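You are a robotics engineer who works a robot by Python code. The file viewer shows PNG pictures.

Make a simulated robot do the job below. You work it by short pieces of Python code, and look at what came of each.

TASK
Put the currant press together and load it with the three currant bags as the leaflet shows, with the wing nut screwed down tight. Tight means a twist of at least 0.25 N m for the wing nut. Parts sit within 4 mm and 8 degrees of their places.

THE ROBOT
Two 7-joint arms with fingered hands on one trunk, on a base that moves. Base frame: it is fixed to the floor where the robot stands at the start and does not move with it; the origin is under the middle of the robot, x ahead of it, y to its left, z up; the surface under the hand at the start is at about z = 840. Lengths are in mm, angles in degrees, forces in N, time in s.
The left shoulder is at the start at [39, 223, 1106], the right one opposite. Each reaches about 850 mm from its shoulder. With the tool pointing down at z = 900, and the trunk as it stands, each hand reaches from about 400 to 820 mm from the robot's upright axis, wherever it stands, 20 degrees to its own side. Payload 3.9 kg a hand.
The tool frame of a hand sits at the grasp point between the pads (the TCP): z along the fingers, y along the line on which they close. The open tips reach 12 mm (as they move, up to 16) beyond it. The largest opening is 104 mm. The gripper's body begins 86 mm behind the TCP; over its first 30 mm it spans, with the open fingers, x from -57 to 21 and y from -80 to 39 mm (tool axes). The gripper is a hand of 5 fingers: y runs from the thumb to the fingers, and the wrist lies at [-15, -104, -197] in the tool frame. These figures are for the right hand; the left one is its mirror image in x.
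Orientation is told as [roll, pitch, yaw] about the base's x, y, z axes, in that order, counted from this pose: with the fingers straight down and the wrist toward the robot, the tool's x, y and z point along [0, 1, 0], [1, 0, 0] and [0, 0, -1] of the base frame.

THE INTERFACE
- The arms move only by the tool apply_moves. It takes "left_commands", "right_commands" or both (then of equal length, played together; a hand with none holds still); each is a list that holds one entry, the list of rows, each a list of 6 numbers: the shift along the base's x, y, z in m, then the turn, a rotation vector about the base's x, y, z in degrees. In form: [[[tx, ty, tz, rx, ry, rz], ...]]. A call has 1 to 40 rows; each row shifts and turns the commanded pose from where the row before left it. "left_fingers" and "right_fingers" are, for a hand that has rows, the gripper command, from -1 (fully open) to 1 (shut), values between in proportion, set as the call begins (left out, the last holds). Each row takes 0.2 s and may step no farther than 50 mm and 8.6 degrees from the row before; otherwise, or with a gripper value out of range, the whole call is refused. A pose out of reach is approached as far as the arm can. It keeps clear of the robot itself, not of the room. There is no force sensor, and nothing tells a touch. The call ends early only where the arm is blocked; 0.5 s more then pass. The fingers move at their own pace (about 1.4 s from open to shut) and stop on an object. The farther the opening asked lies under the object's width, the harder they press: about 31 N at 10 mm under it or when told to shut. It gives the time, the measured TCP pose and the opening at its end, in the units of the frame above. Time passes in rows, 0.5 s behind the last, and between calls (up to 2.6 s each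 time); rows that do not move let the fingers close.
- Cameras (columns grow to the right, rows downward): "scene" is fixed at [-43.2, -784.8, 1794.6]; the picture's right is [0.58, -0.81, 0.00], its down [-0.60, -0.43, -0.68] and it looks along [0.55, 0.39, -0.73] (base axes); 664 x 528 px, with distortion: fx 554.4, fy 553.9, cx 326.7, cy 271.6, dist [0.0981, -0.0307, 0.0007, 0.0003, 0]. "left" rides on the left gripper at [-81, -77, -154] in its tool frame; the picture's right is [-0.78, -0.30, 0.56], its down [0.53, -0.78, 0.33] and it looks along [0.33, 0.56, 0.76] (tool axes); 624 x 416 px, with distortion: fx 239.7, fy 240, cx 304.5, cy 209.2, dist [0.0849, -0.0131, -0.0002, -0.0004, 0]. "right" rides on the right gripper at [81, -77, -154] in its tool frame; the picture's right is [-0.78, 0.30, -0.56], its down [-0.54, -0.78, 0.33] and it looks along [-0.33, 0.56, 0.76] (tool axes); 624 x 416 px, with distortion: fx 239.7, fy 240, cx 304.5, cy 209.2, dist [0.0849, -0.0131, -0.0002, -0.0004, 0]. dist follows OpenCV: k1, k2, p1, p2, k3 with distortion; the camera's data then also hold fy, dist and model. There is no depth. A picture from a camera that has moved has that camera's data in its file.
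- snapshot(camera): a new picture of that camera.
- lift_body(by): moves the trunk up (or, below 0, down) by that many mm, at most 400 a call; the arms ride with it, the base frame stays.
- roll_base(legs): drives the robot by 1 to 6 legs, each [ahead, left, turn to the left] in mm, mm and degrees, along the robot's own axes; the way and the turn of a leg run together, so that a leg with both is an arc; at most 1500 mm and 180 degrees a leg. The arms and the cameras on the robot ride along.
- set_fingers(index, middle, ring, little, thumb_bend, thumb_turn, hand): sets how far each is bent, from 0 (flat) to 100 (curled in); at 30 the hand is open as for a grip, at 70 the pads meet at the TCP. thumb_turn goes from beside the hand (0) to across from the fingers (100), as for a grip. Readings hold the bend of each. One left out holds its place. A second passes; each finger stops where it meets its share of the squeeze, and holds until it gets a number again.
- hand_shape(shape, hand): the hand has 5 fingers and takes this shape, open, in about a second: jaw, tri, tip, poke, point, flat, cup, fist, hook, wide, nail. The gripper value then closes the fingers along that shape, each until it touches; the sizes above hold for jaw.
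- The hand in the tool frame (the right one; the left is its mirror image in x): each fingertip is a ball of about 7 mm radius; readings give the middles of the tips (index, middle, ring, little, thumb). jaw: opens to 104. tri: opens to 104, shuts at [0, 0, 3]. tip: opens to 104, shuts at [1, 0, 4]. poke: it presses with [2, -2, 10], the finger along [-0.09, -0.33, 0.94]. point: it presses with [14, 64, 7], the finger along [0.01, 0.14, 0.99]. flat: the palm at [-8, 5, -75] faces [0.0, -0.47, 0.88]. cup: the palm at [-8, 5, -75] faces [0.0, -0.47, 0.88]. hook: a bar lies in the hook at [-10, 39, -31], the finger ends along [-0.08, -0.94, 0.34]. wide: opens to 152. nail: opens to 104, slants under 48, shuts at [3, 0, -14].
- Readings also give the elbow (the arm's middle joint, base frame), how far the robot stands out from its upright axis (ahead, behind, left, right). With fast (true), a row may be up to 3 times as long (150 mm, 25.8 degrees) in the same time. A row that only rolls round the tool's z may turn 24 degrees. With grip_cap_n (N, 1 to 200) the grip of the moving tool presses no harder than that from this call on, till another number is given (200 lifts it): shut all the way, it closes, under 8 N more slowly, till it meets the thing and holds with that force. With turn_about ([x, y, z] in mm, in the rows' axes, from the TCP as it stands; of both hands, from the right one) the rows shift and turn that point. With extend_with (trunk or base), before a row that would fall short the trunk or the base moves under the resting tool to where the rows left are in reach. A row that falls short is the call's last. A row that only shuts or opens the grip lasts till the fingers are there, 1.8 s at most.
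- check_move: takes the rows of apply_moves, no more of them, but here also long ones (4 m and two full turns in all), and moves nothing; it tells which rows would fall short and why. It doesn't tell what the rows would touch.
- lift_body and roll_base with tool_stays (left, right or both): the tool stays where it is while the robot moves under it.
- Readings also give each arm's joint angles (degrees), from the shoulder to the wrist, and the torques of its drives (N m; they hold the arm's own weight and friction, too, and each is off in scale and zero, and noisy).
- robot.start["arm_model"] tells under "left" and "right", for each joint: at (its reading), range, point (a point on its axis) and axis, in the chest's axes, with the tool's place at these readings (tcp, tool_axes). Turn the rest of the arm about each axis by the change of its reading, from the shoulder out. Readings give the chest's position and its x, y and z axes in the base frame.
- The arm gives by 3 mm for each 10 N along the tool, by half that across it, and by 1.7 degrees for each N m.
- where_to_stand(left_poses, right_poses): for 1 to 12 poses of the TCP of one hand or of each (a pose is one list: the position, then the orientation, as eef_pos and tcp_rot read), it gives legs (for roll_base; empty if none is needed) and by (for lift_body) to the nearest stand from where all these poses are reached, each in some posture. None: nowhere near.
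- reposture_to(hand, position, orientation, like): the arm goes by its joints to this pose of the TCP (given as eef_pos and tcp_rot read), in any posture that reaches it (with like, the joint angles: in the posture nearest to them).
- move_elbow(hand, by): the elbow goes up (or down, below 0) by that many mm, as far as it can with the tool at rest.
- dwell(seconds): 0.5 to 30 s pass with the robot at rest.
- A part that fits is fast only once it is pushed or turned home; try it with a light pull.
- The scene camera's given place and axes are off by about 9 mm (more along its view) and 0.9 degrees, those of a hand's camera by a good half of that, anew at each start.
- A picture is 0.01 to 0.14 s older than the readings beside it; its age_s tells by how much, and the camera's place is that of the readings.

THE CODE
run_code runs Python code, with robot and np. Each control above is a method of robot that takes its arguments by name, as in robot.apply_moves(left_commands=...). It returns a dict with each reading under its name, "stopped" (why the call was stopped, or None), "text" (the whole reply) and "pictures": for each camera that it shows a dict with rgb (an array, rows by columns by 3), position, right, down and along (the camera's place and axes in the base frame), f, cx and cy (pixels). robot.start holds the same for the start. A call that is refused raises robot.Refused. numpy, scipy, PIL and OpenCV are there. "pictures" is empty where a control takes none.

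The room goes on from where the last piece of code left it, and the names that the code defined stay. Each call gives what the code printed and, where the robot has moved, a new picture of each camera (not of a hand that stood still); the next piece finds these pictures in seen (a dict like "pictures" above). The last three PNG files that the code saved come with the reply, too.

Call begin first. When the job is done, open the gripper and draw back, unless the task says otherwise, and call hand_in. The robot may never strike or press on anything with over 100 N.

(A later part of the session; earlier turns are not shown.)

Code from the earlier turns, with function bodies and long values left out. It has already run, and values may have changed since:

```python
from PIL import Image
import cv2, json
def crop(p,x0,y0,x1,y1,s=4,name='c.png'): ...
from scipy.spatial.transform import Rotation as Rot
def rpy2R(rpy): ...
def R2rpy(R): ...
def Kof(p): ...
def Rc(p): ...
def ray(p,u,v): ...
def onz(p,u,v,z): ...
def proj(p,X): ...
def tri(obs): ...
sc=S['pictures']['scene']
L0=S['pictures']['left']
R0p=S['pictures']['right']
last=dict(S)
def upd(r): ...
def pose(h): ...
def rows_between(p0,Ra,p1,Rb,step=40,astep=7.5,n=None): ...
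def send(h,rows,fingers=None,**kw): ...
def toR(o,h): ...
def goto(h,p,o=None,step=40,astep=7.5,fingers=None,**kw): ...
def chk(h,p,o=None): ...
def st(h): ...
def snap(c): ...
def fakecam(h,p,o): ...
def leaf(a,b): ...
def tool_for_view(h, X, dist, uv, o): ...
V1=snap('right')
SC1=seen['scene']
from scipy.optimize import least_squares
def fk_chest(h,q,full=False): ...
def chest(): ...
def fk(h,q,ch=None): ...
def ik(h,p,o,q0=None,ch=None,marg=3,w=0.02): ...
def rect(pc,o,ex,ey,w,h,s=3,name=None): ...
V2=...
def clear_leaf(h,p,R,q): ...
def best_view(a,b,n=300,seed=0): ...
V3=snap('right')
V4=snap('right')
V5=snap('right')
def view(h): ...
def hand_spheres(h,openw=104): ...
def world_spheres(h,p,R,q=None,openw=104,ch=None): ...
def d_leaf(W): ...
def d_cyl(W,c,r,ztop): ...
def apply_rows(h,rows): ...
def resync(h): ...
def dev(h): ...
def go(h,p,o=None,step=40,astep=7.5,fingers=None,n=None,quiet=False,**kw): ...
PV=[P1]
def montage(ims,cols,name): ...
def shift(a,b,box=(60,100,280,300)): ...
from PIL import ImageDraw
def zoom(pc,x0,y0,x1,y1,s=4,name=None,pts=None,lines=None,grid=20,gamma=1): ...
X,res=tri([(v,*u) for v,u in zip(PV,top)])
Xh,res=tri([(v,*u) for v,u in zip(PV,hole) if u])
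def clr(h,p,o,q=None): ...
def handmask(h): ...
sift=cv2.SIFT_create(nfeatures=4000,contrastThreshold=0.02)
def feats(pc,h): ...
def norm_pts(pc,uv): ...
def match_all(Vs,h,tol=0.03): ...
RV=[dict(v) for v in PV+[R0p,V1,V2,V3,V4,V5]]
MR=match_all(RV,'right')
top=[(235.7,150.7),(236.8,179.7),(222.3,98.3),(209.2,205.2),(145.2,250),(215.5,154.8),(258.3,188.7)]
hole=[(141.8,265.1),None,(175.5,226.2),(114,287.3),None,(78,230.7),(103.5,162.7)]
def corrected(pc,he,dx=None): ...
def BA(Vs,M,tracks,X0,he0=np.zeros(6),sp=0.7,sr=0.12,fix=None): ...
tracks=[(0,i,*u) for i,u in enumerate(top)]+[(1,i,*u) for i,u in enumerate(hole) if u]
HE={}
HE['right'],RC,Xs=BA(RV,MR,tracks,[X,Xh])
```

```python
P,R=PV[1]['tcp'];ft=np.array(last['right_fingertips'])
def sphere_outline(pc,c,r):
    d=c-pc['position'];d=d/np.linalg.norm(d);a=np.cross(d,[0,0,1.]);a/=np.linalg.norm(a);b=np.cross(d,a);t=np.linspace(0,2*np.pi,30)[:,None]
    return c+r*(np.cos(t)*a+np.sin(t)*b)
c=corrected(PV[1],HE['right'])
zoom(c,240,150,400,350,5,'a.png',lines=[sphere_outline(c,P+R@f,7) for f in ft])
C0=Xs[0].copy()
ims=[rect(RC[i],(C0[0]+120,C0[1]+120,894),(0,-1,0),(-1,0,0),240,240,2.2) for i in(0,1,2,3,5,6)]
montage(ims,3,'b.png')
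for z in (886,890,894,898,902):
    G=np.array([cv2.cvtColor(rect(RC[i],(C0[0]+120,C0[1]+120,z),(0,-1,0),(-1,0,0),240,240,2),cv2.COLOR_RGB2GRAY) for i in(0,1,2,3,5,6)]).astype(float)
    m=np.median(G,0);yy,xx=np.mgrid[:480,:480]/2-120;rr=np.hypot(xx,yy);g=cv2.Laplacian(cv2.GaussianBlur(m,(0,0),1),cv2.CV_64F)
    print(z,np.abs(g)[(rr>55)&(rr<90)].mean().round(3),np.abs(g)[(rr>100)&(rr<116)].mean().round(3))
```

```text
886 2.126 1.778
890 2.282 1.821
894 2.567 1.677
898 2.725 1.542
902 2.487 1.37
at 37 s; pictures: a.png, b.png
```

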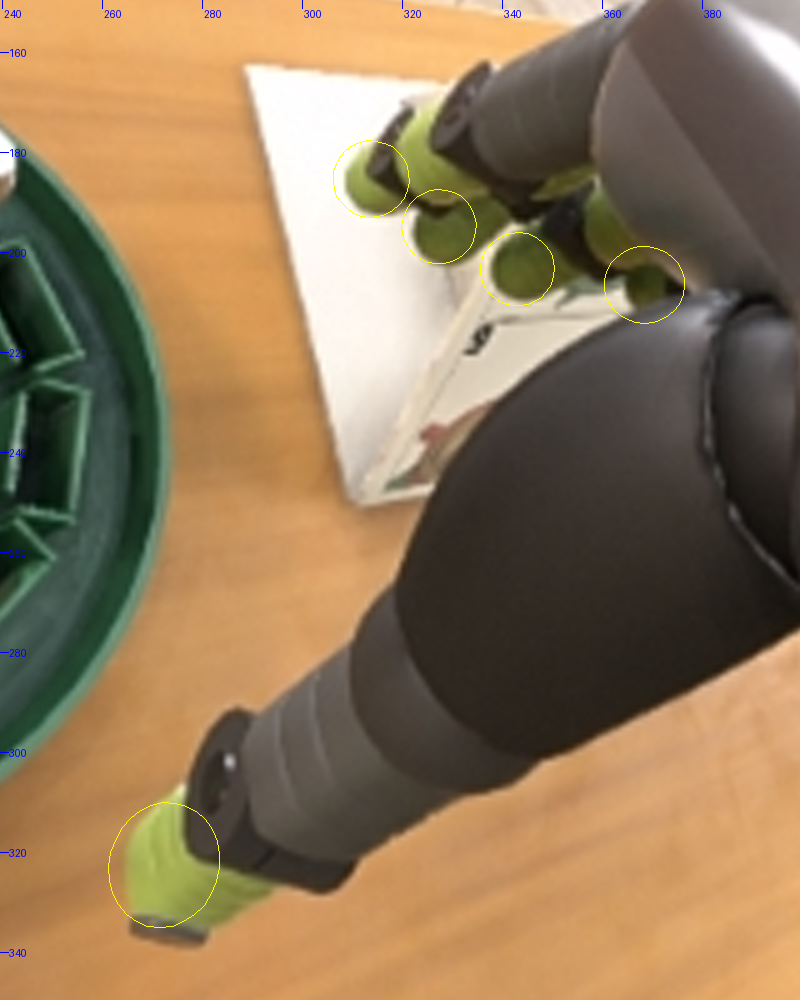

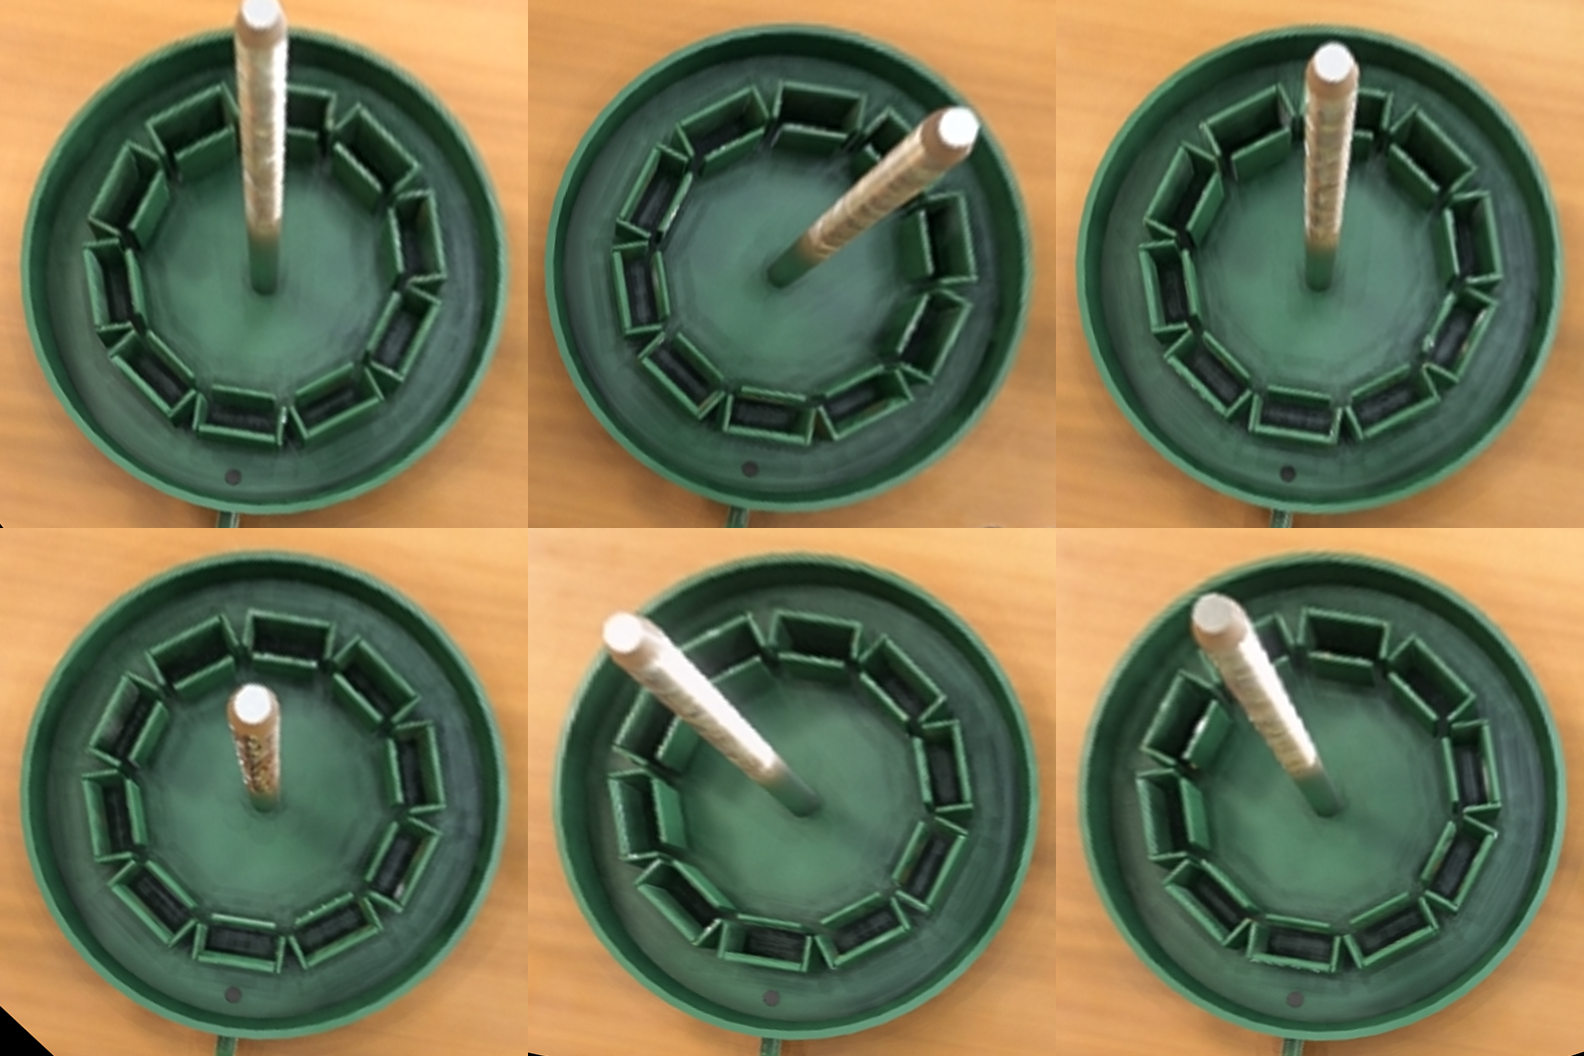

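```python
def sock_stack(cx,cy,z,a0,s=2,views=(0,1,2,3,5,6)):
    out=[]
    for i in views:
        for k in range(10):
            a=np.radians(a0+36*k);er=np.array([np.cos(a),np.sin(a),0]);et=np.array([-np.sin(a),np.cos(a),0])
            out.append(cv2.cvtColor(rect(RC[i],np.array([cx,cy,z])+er*90+et*30,-et,-er,60,45,s),cv2.COLOR_RGB2GRAY))
    return np.array(out).astype(np.float32)
def sharp(x):
    G=sock_stack(*x);G=np.minimum(G,130);m=G.mean(0);return -np.mean(cv2.Laplacian(cv2.GaussianBlur(m,(0,0),1),cv2.CV_32F)**2)
from scipy.optimize import minimize
s=minimize(lambda x:sharp([*x,-9.2]),[C0[0],C0[1],898],method='Nelder-Mead',options=dict(xatol=.05,fatol=1e-3,initial_simplex=np.array([C0[0],C0[1],898])+np.r_[np.zeros((1,3)),np.eye(3)*1.5]));print(s.x)
m=np.minimum(sock_stack(*s.x,-9.2,s=12),130).mean(0);m=((m-m.min())/(m.max()-m.min())*255).astype(np.uint8);Image.fromarray(m).save('a.png')
print(np.degrees(np.arctan2(*(s.x[:2]-Xs[1][:2])[::-1])))
from scipy.signal import find_peaks
pr=m[:,300:420].mean(1);print('radial peaks',90-find_peaks(pr,prominence=8)[0]/12)
pt=m[220:300].mean(0);print('tang peaks',30-find_peaks(pt,prominence=8)[0]/12)
```

```text
[ 625.02 -320.09  898.  ]
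-9.209905433571974
radial peaks [86.17 78.5  59.5 ]
tang peaks [ 26.25  19.17   1.83 -18.92 -26.  ]
at 37 s; pictures: a.png
```

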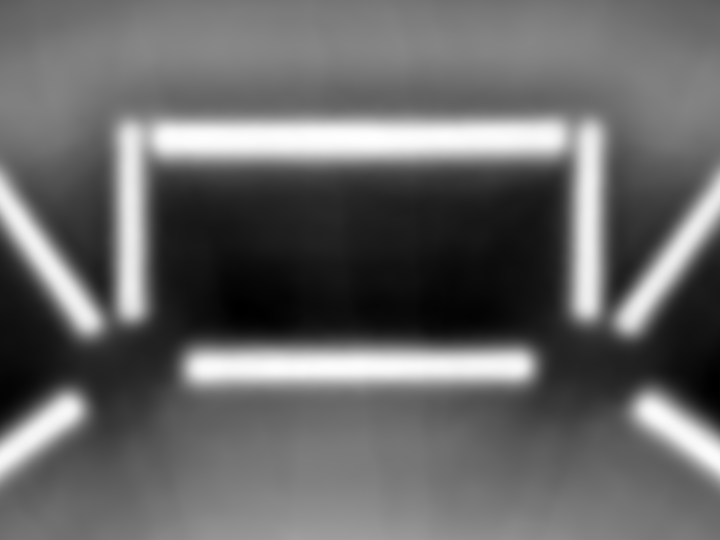

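```python
PC=np.array([625.0,-320.1]);A0=-9.15;ZS=898;ZF=876;ZSP=1042
go('right',(620,-390,1120),(0,0,40));go('right',(480,-420,1130),(0,0,0))
print(tri([(SC1,223,166.5),(L0,358,8)]),tri([(SC1,170,131),(L0,259,92)]))
for n,(u,v) in dict(a=(170,131),b=(183,140),c=(196,148),d=(209,158),e=(223,167),f=(192,121),g=(205,129),h=(218,138),i=(232,147),j=(246,156)).items(): print(n,onz(SC1,u,v,975))
SX=np.array([730,130,920.])
for o,dist,uv in [((0,0,0),350,(430,170)),((0,0,-40),350,(430,200)),((0,15,-70),350,(430,200)),((0,10,30),350,(430,200)),((0,20,-20),350,(430,200))]:
    p,d=tool_for_view('left',SX,dist,uv,o);q,err=ik('left',p,o);print(o,p,q,round(err,1),d)
```

```text
right [ 622.3 -391.2 1121. ] [ 0.  -0.5 40.2] dev [ 2.3 -1.2  1. ] [ 0.32 -0.38  0.2 ] op 103.6 q [106  40 -54  40  86 -94 -38]
right [ 483.  -421.3 1132. ] [ 0.3 -0.5 -0.2] dev [ 3.  -1.3  2. ] [ 0.3 -0.5 -0.2] op 103.6 q [ 98  69 -51  95  79 -97  21]
(array([710.13,  56.4 , 999.85]), [18.4, 18.4]) (array([ 709.16,  228.69, 1023.88]), [12.4, 12.4])
a [741.66 273.16 975.  ]
b [732.62 217.72 975.  ]
c [726.95 167.04 975.  ]
d [715.38 112.06 975.  ]
e [708.56  59.76 975.  ]
f [808.76 261.04 975.  ]
g [801.69 207.67 975.  ]
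h [791.52 152.8  975.  ]
i [783.14  97.69 975.  ]
j [775.    44.35 975.  ]
(0, 0, 0) [ 645.31  257.7  1073.59] [ 91.66  33.76 -49.4   72.68  54.26 -92.46  25.98] 0.0 [ 0.47 -0.13 -0.87]
(0, 0, -40) [ 756.    249.11 1089.24] [108.34  11.51 -46.87   7.34  71.52 -73.33 -44.76] 30.1 [ 0.25 -0.31 -0.92]
(0, 15, -70) [ 827.71  177.18 1098.13] [108.09   3.3  -52.13   7.32  72.01 -68.65 -66.43] 112.2 [-0.03 -0.15 -0.99]
(0, 10, 30) [ 653.16  210.3  1096.5 ] [ 102.58   17.82  -57.01   51.43   47.69 -105.72   50.63] 0.0 [ 0.23  0.04 -0.97]
(0, 20, -20) [ 771.3   229.85 1098.4 ] [110.09   5.28 -49.68   7.33  54.7  -75.42 -18.36] 67.4 [ 0.02 -0.09 -1.  ]
at 41 s; pictures: scene, right
```

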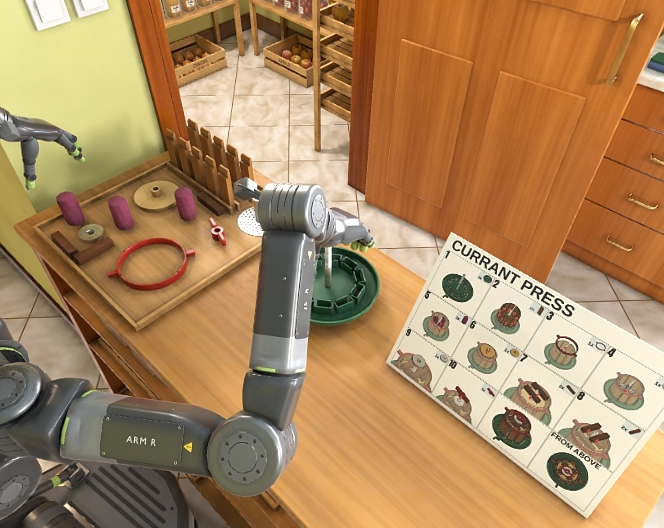

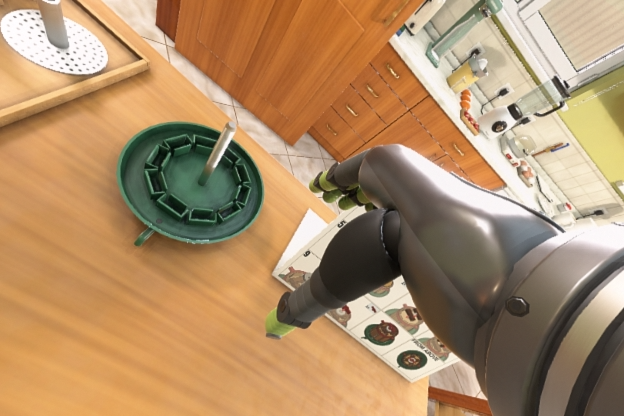

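```python
print('wall',onz(SC1,0,245,0),onz(SC1,62,305,0))
LV=[dict(L0)];resync('left')
seqL=[((520,260,1100),(0,0,0)),((645,258,1095),(0,0,0)),((640,215,1110),(0,10,30)),((700,230,1110),(0,0,-25)),((660,160,1110),(15,0,-55)),((560,170,1090),(-10,5,-30)),((560,100,1100),(0,-20,10)),((560,150,1100),(10,-10,50))]
for p,o in seqL:
    q,err=ik('left',np.array(p,float),o)
    if err>1: print('skip',p,o,err);continue
    go('left',p,o);LV.append(view('left'))
montage([v['rgb'][:,224:] for v in LV[1:]],4,'a.png')
```

```text
wall [ 589.69 1464.47    0.  ] [525.42 953.31   0.  ]
left [ 518.9  259.9 1099.5] [0.  0.1 0.1] dev [-1.1 -0.1 -0.5] [-0.   0.1  0.1] op 103.3 q [  94   49  -50  103   68 -103   42]
left [ 646.3  258.9 1097.1] [ 0.   0.3 -0.1] dev [1.3 0.9 2.1] [ 0.   0.3 -0.1] op 103.3 q [ 97  34 -54  70  59 -92  26]
left [ 639.4  215.9 1111.8] [ 0.   9.9 29.9] dev [-0.6  0.9  1.8] [ 0.05 -0.09 -0.1 ] op 103.3 q [ 105   21  -60   56   52 -108   53]
left [ 701.8  228.1 1110.4] [  0.1  -0.1 -25.1] dev [ 1.8 -1.9  0.4] [ 0.05 -0.13 -0.1 ] op 103.3 q [104  20 -50  37  67 -84 -12]
left [ 659.6  161.2 1111.5] [ 14.9   0.1 -55.4] dev [-0.4  1.2  1.5] [ 0.03  0.14 -0.4 ] op 103.3 q [ 99  24 -51  60  73 -86 -28]
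left [ 559.   171.8 1090. ] [-10.1   4.8 -30.2] dev [-1.   1.8 -0. ] [-0.19 -0.12 -0.19] op 103.3 q [ 91  35 -46  82  80 -96  16]
left [ 558.5  100.1 1101.3] [  0.2 -20.3  10. ] dev [-1.5  0.1  1.3] [ 0.24 -0.26  0.07] op 103.3 q [  96   26  -62  108   38 -107   69]
left [ 559.3  150.6 1101.9] [ 10.1 -10.2  49.9] dev [-0.7  0.6  1.9] [ 0.22 -0.05 -0.08] op 103.3 q [ 124   16 -100   79   72 -116   97]
at 55 s; pictures: scene, left, a.png
```

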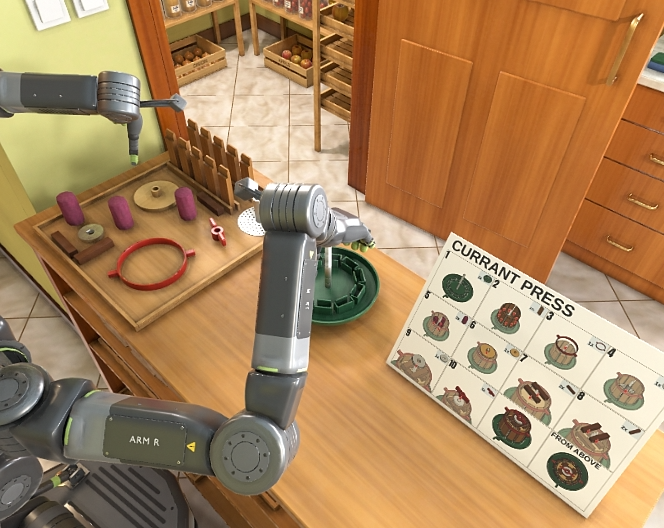

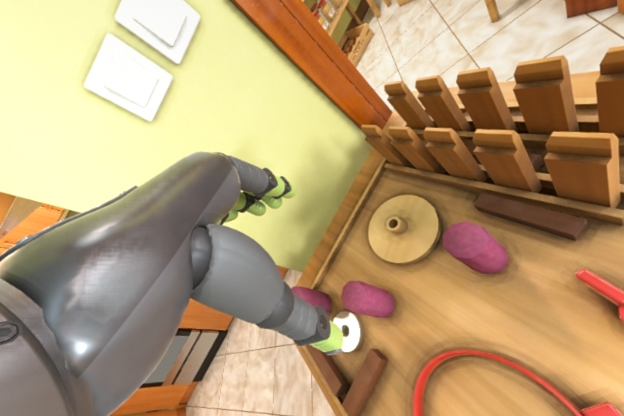

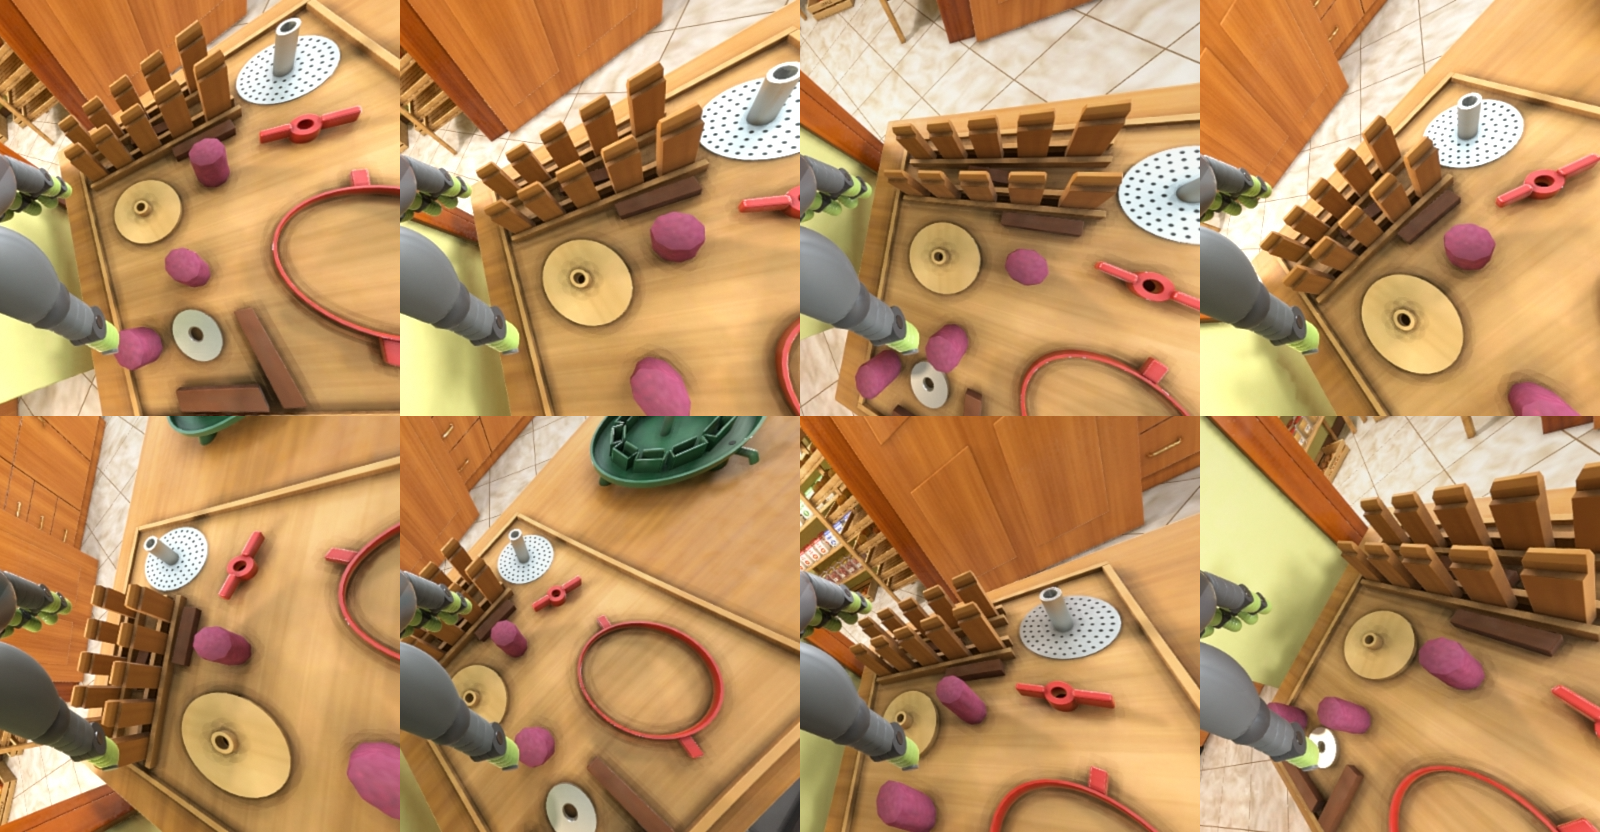

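```python
print('wall corner',onz(SC1,110,360,0))
ML=match_all(LV,'left');print([(i,j,len(a)) for i,j,a,b in ML])
boss={0:(324,169),1:(365,206),2:(403,278),3:(363,256),4:(428,320),5:(446,326),6:(294,281),7:(327,301),8:(392,223)}
tube={1:(513,26),2:(609,73),4:(493,102),5:(378,128),6:(340,119),7:(475,177)}
ims=[zoom(LV[i],*(np.r_[np.round(u)-20,np.round(u)+20]),8,grid=5) for i,u in list(boss.items())+list(tube.items())]
montage(ims,5,'a.png')
```

```text
wall corner [458.69 581.84   0.  ]
[(0, 1, 167), (0, 2, 64), (0, 3, 6), (0, 4, 18), (0, 5, 18), (0, 6, 24), (0, 7, 32), (0, 8, 10), (1, 2, 181), (1, 3, 44), (1, 4, 42), (1, 5, 58), (1, 6, 57), (1, 7, 80), (1, 8, 16), (2, 3, 63), (2, 4, 152), (2, 5, 45), (2, 6, 41), (2, 7, 51), (2, 8, 25), (3, 4, 36), (3, 5, 11), (3, 6, 13), (3, 7, 10), (3, 8, 73), (4, 5, 69), (4, 6, 92), (4, 7, 44), (4, 8, 14), (5, 6, 115), (5, 7, 30), (5, 8, 10), (6, 7, 34), (7, 8, 14)]
at 55 s; pictures: a.png
```

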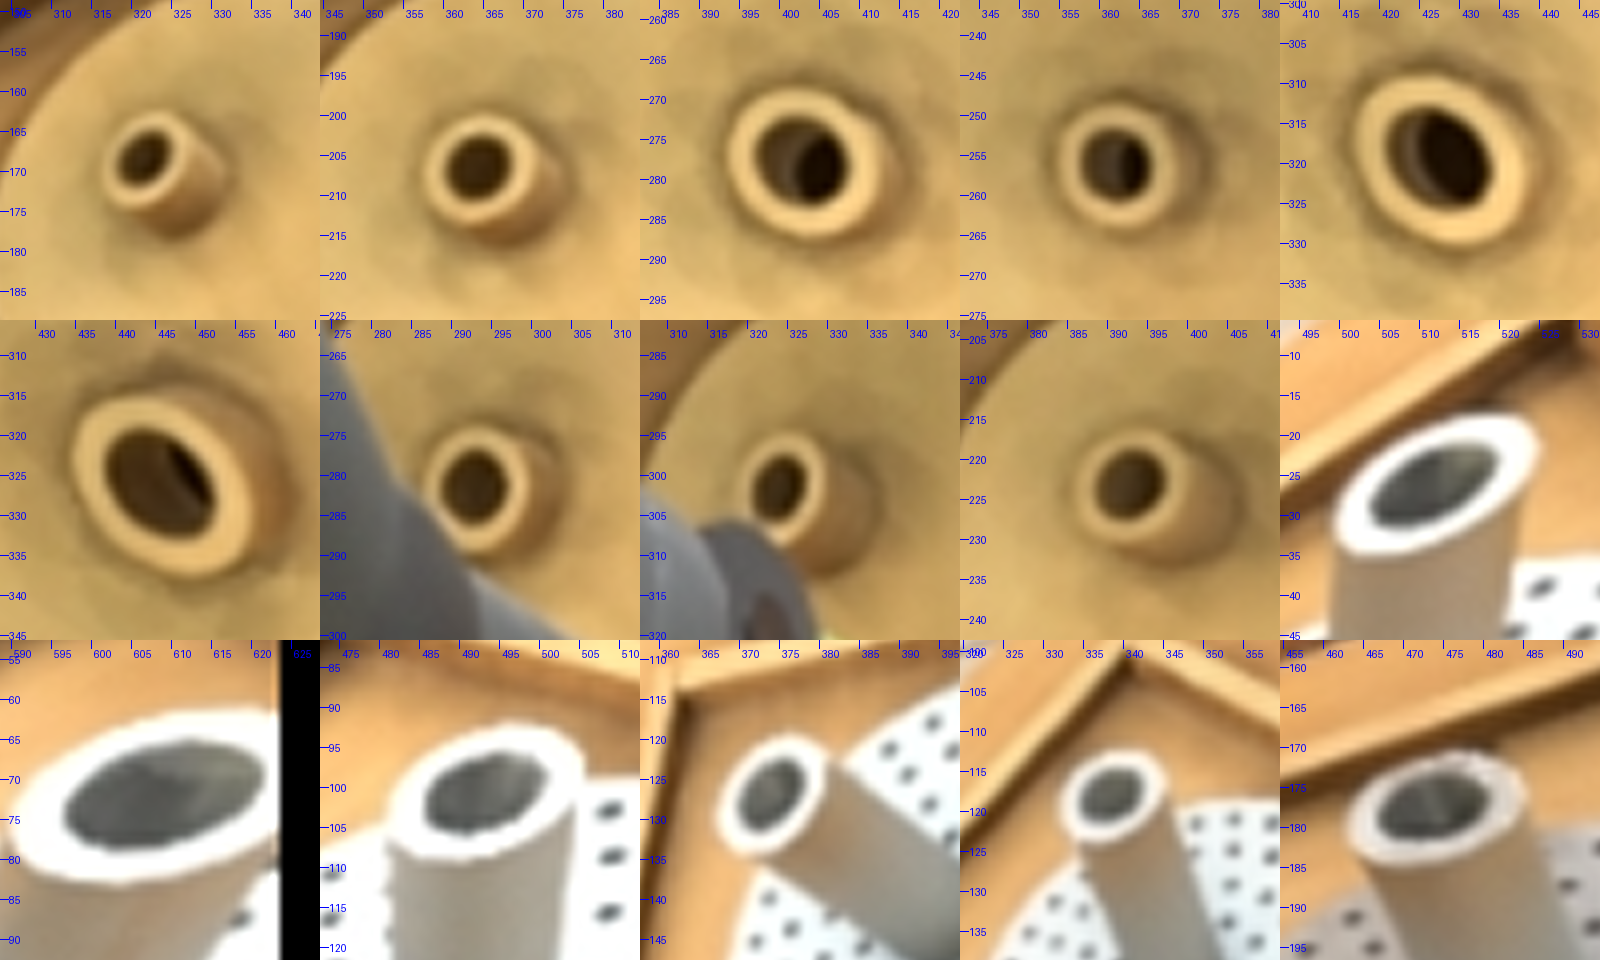

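```python
def blob(pc,u,v,th,w=20,dark=True):
    z=zoom(pc,round(u)-w,round(v)-w,round(u)+w,round(v)+w,8,grid=0);g=cv2.cvtColor(z,cv2.COLOR_RGB2GRAY)
    n,lab=cv2.connectedComponents(((g<th) if dark else (g>th)).astype(np.uint8));l=lab[w*8,w*8];ys,xs=np.nonzero(lab==l)
    return (round(u)-w+(xs.mean()+.5)/8-.5,round(v)-w+(ys.mean()+.5)/8-.5,np.sqrt(len(xs)/64/np.pi))
tb=[(0,i,*blob(LV[i],*u,115)) for i,u in {0:(322,169),1:(365,206),2:(403,278),3:(363,256),4:(428,320),5:(446,326),6:(294,281),7:(325,301),8:(392,223)}.items()]+[(1,i,*blob(LV[i],*u,190 if i!=7 else 160)) for i,u in tube.items()]
print(np.array(tb))
tb=[t[:4] for t in tb]
X0=[tri([(LV[i],u,v) for m,i,u,v in tb if m==k])[0] for k in(0,1)]
HE['left'],LC,XL=BA(LV,ML,tb,X0)
print('sieve by right',tri([(RC[4],15,58.5),(RC[5],184,24),(RC[6],306,62.5),(RC[7],213,101.5)]))
```

```text
[[  0.     0.   321.58 168.35   3.26]
 [  0.     1.   364.34 206.52   4.03]
 [  0.     2.   402.84 277.69   5.6 ]
 [  0.     3.   362.11 256.12   4.58]
 [  0.     4.   427.37 319.3    6.36]
 [  0.     5.   445.51 326.01   6.7 ]
 [  0.     6.   292.85 281.41   4.38]
 [  0.     7.   323.9  301.62   3.81]
 [  0.     8.   392.9  223.1    4.41]
 [  1.     1.   511.6   26.25   6.11]
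 [  1.     2.   608.87  72.03   8.96]
 [  1.     4.   492.93 100.74   6.09]
 [  1.     5.   373.97 126.88   4.25]
 [  1.     6.   338.45 118.02   3.83]
 [  1.     7.   473.75 177.36   5.58]]
he [ 0.94  2.11  5.11 -0.42  0.43  0.26] sd [1.04 0.77 1.3  0.11 0.11 0.12]
X [[639.45 236.18 880.07]
 [725.68 -39.46 923.13]] sd [0.78 0.81 1.8  1.   1.04 1.72]
ep med 0.44373517204953666 tr rms 0.09778136927536281 pose rms [0.41 0.35 0.25 0.05 0.07 0.05]
sieve by right (array([724.74, -39.1 , 920.34]), [3.2, 1.2, 2.6, 0.4])
at 55 s; pictures: none, as the robot has not moved
```

```python
zoom(LC[8],440,30,624,220,6,'a.png',gamma=.8)
zoom(LC[5],290,150,450,370,6,'b.png',gamma=.7)
zoom(LC[3],300,90,560,240,6,'c.png',gamma=.7)
```

```text
at 55 s; pictures: a.png, b.png, c.png
```

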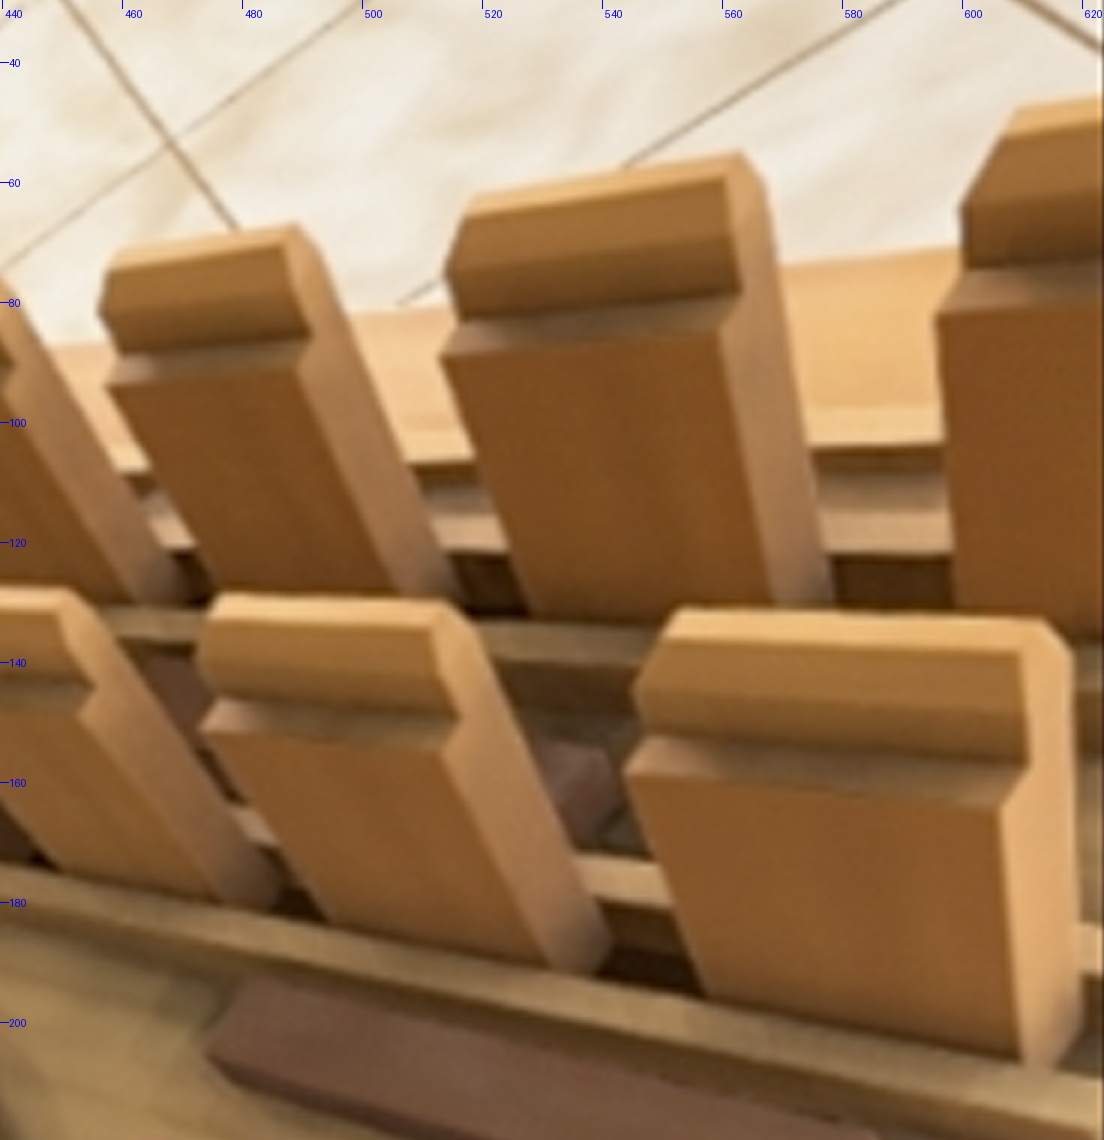

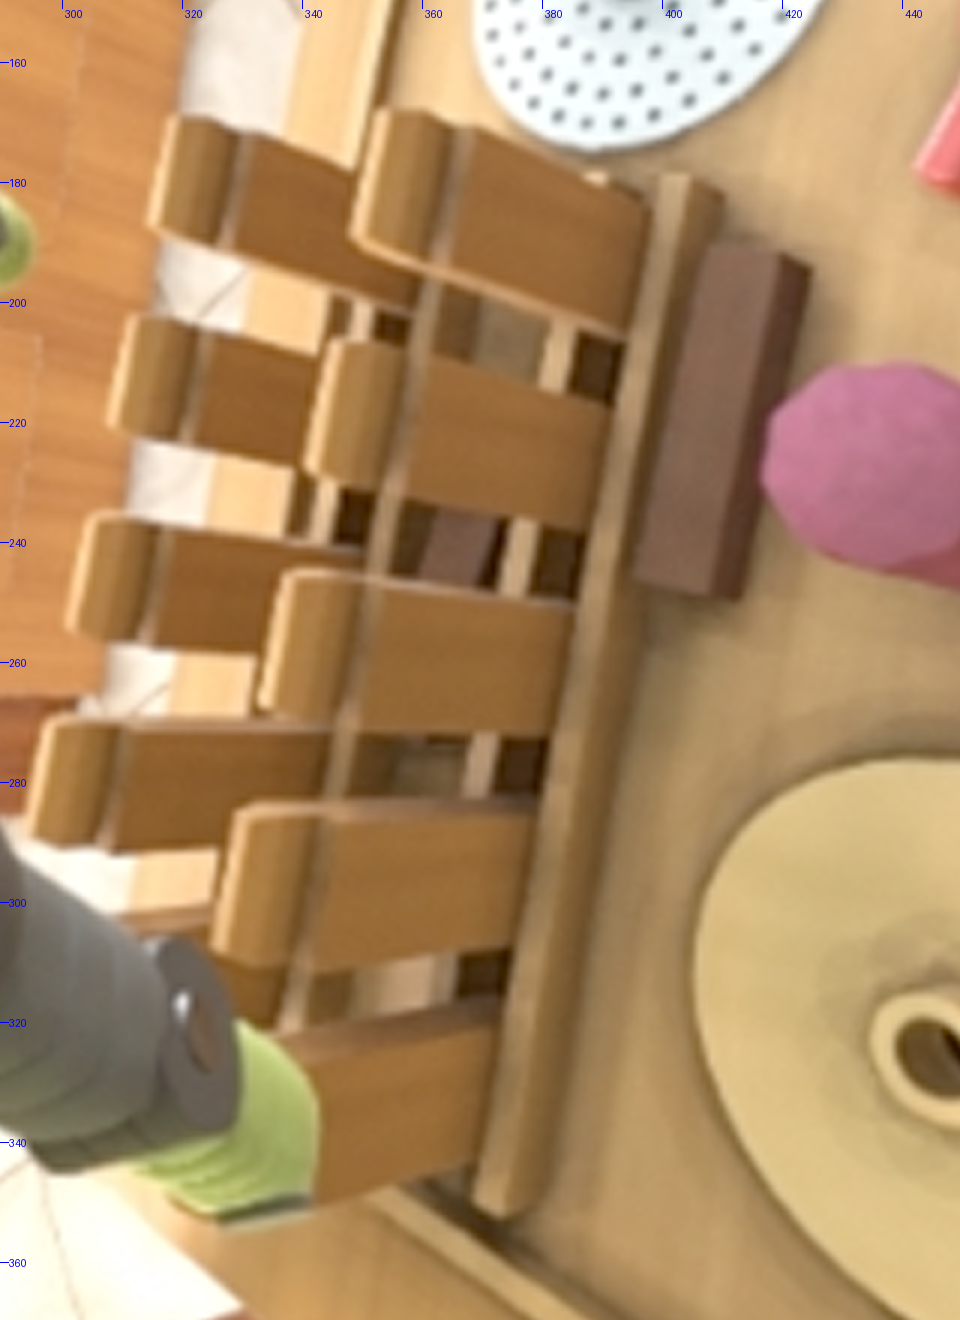

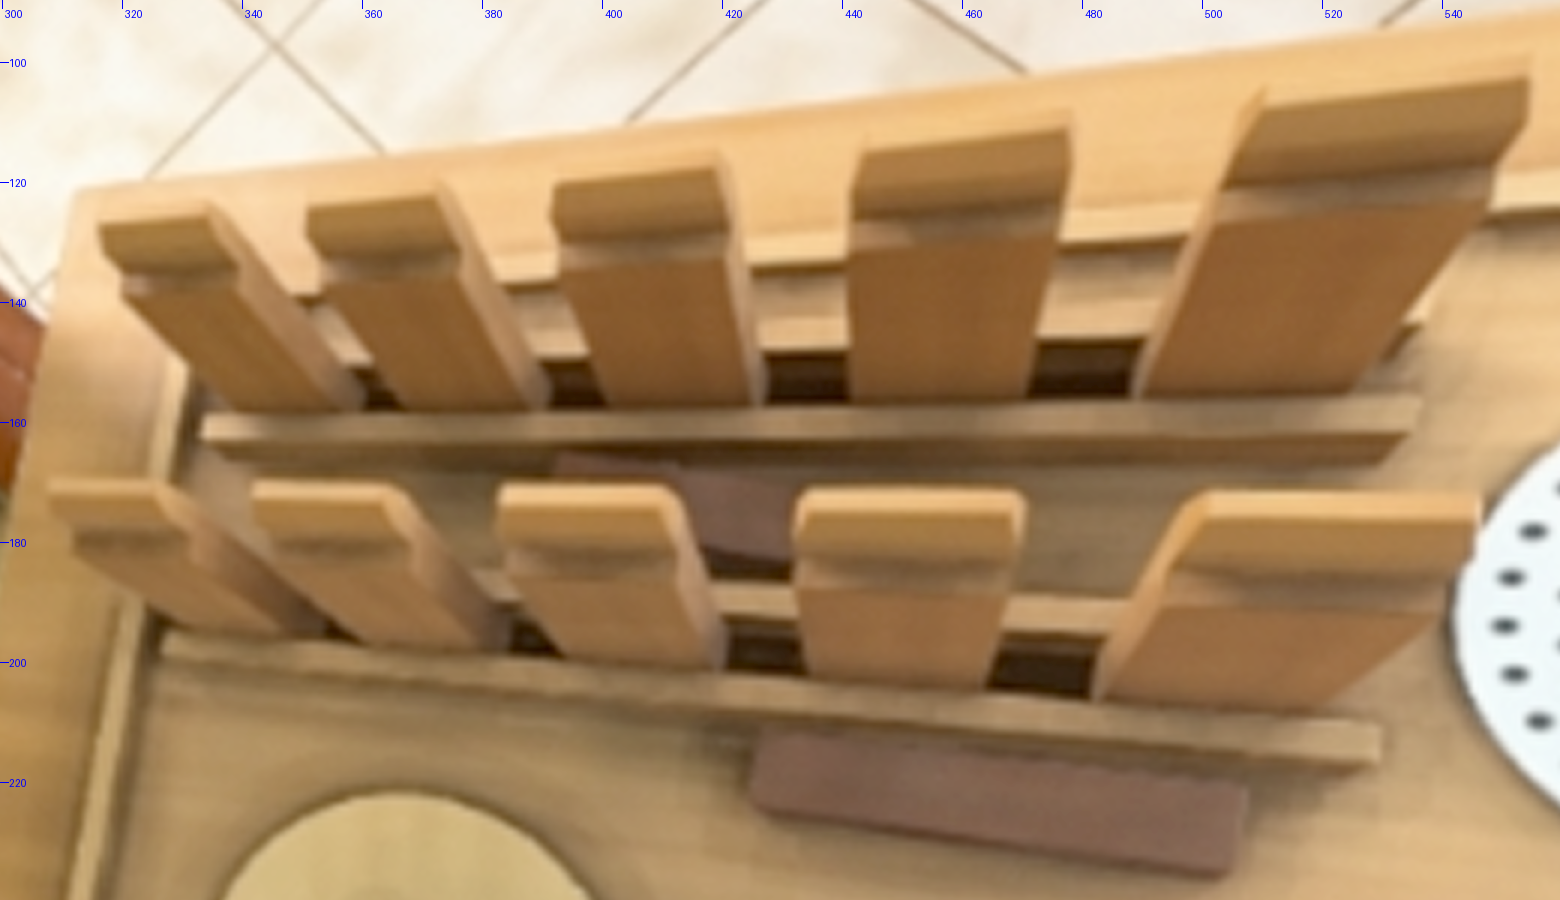

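```python
def Z(x0,y0,s): return lambda X,Y:(x0+(X+.5)/s-.5,y0+(Y+.5)/s-.5)
a_,b_,c_=Z(440,30,6),Z(290,150,6),Z(300,90,6)
T=lambda *o:tri([(LC[i],*u) for i,u in o])
pts={'e tbl':T((8,a_(680,608)),(3,c_(1205,490))),'e tbr':T((8,a_(1040,618)),(3,c_(1478,494))),
'e tfl':T((8,a_(662,642)),(3,c_(1198,520))),'e tfr':T((8,a_(1020,652)),(3,c_(1478,526))),
'e shl':T((8,a_(624,770)),(3,c_(1172,602)),(5,b_(450,268))),'e shr':T((8,a_(1001,806)),(3,c_(1440,612)),(5,b_(475,126))),
'e inl':T((8,a_(645,738)),(3,c_(1175,565)),(5,b_(432,258))),
'd shl':T((8,a_(203,728)),(3,c_(793,588))),'d shr':T((8,a_(444,752)),(3,c_(1008,590))),
'i shl':T((8,a_(440,357)),(3,c_(849,250)),(5,b_(185,440))),'i shr':T((8,a_(720,330)),(3,c_(1058,236))),
'h shl':T((8,a_(106,385)),(3,c_(562,267)),(5,b_(152,645))),'h shr':T((8,a_(300,372)),(3,c_(724,258))),
'j shl':T((8,a_(937,316)),(3,c_(1221,223)),(5,b_(228,250))),
'a shl':T((3,c_(74,556)),(8,(372,146)))}
for k,v in pts.items(): print(k,*v)
# rack frame
TH=np.radians(-9.0);ux=np.array([np.cos(TH),np.sin(TH),0]);uy=np.array([-np.sin(TH),np.cos(TH),0])
for k,v in pts.items(): print(k,round(v[0]@ux,1),round(v[0]@uy,1),round(v[0][2],1))
```

```text
e tbl [727.77  73.5  974.05] [0.1, 0.1]
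e tbr [722.22  43.77 975.23] [0.0, 0.0]
e tfl [723.42  74.33 972.65] [0.1, 0.1]
e tfr [717.29  44.24 975.93] [0.2, 0.2]
e shl [714.   77.  954.4] [0.5, 1.1, 0.8]
e shr [709.26  43.99 953.99] [0.1, 0.2, 0.1]
e inl [719.22  75.54 955.16] [1.1, 1.5, 1.2]
d shl [723.05 131.75 954.02] [0.0, 0.0]
d shr [718.98  98.33 952.48] [0.5, 0.5]
i shl [789.34 118.9  958.8 ] [1.1, 1.0, 1.1]
i shr [786.55  87.14 954.18] [0.3, 0.3]
h shl [799.79 173.1  955.74] [0.6, 0.7, 0.4]
h shr [797.15 141.97 951.02] [0.1, 0.1]
j shl [781.94  65.66 956.13] [0.7, 0.3, 0.8]
a shl [765.57 320.26 905.22] [0.4, 0.4]
e tbl 707.3 186.4 974.1
e tbr 706.5 156.2 975.2
e tfl 702.9 186.6 972.7
e tfr 701.5 155.9 975.9
e shl 693.2 187.7 954.4
e shr 693.6 154.4 954.0
e inl 698.6 187.1 955.2
d shl 693.5 243.2 954.0
d shr 694.7 209.6 952.5
i shl 761.0 240.9 958.8
i shr 763.2 209.1 954.2
h shl 762.9 296.1 955.7
h shr 765.1 264.9 951.0
j shl 762.0 187.2 956.1
a shl 706.0 436.1 905.2
at 55 s; pictures: none, as the robot has not moved
```

```python
go('left',(480,250,1130),(0,0,0))
o=(0,25,-40)
for p in [(400,230,1080),(380,150,1050)]:
    print(ik('left',np.array(p,float),o))
go('left',(400,230,1060),(0,0,-10));B1=corrected(view('left'),HE['left'])
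go('right',(400,-330,1060),(0,0,10));B2=corrected(view('right'),HE['right'])
zoom(SC1,0,330,300,528,4,'a.png',gamma=.7)
```

```text
left [ 479.8  250.1 1131.3] [ 0.  -0.3 -0.1] dev [-0.2  0.1  1.3] [-0.  -0.3 -0.1] op 103.3 q [133  57 -94 108  89 -86  51]
(array([125.32,  53.51, -91.11, 105.51, 110.49, -95.08,  14.74]), np.float64(0.007572922209463678))
(array([123.14,  44.85, -91.47, 112.21, 109.09, -88.42,  28.71]), np.float64(0.005173301155901443))
left [ 400.   232.2 1062.3] [ -0.3  -0.1 -10.1] dev [0.  2.2 2.3] [-0.31 -0.05 -0.1 ] op 103.3 q [129  68 -92 130  88 -81  53]
right [ 401.1 -329.5 1059.8] [ 0.2 -0.4  9.9] dev [ 1.1  0.5 -0.2] [ 0.27 -0.36 -0.1 ] op 103.6 q [ 87  81 -48 124  87 -86  33]
at 60 s; pictures: scene, right, left, a.png
```

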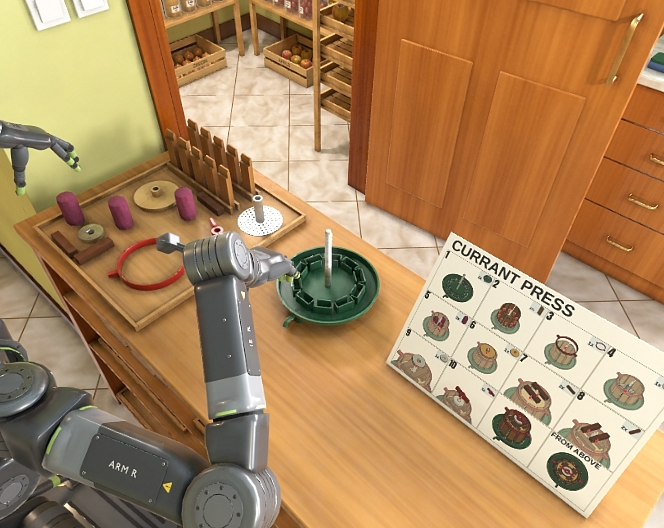

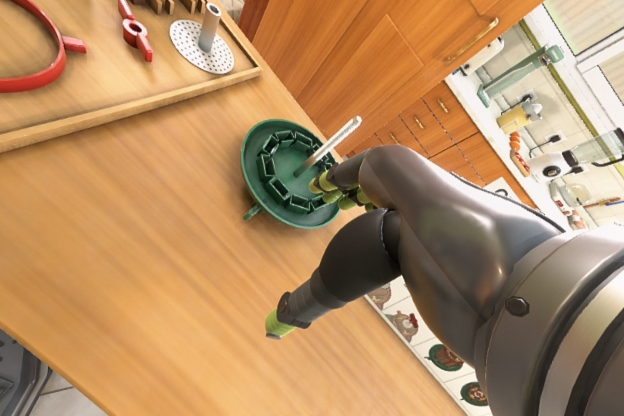

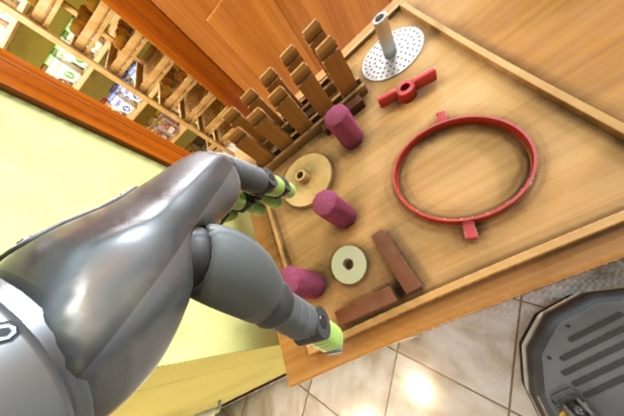

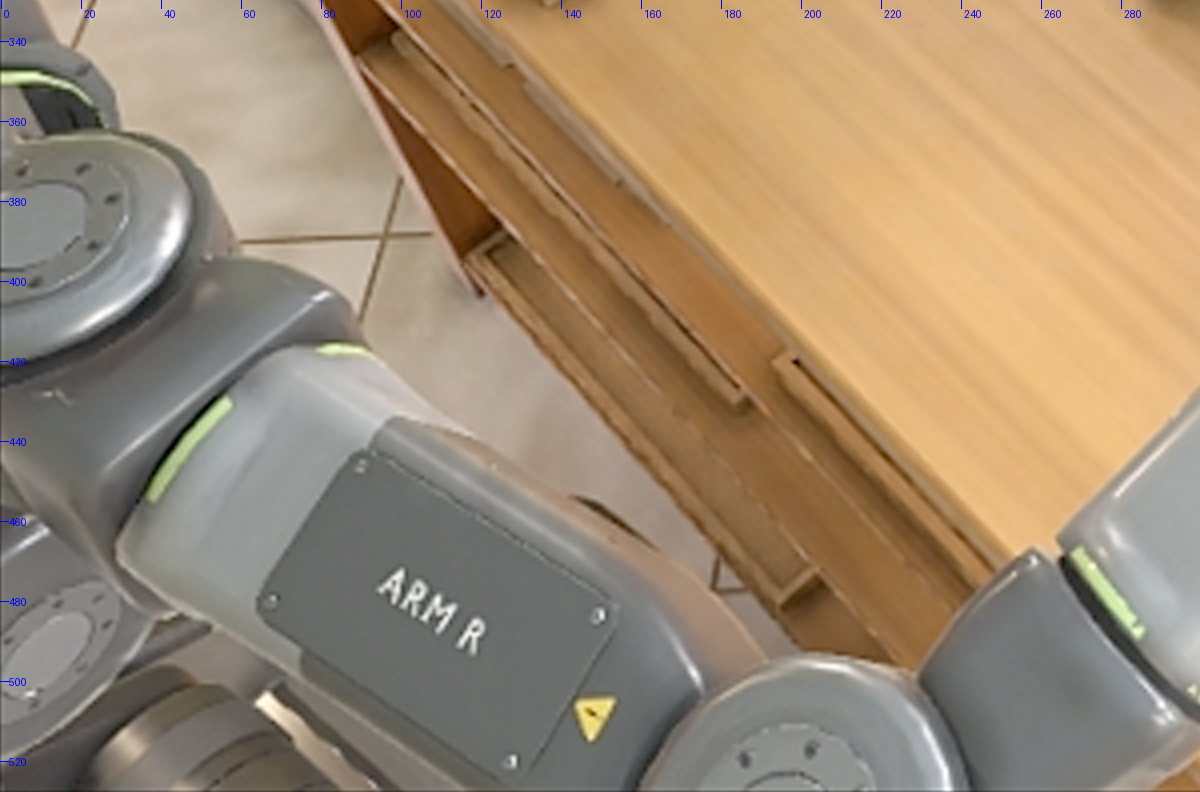

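```python
def topmap(pc,x0,x1,y0,y1,z,s=2,name=None,grid=50,gamma=1):
    im=rect(pc,(x1,y1,z),(0,-1,0),(-1,0,0),y1-y0,x1-x0,s)
    if gamma!=1: im=(255*(im/255.)**gamma).astype(np.uint8)
    I=Image.fromarray(im);D=ImageDraw.Draw(I)
    if grid:
        for x in range(int(np.ceil(x0/grid))*grid,int(x1),grid):
            for y in range(int(np.ceil(y0/grid))*grid,int(y1),grid):
                a,b=(y1-y)*s,(x1-x)*s;D.line([a-3,b,a+3,b],fill='cyan');D.line([a,b-3,a,b+3],fill='cyan')
            D.text((2,(x1-x)*s-5),str(x),fill='cyan')
        for y in range(int(np.ceil(y0/grid))*grid,int(y1),grid): D.text(((y1-y)*s-8,2),str(y),fill='cyan')
    if name: I.save(name)
    return np.array(I)
montage([topmap(p,-100,400,-350,350,z,1,gamma=.6) for z in(150,250) for p in(B1,sc)],2,'a.png')
topmap(B1,250,850,-150,500,840,2,'b.png')
print('switch',tri([(SC1,50,27),(LC[8],153,121)]),tri([(SC1,109,8),(LC[8],180,64)]))
```

```text
switch (array([ 639.56,  476.32, 1212.93]), [5.0, 5.0]) (array([ 734.61,  407.18, 1226.14]), [26.6, 26.6])
at 60 s; pictures: a.png, b.png
```

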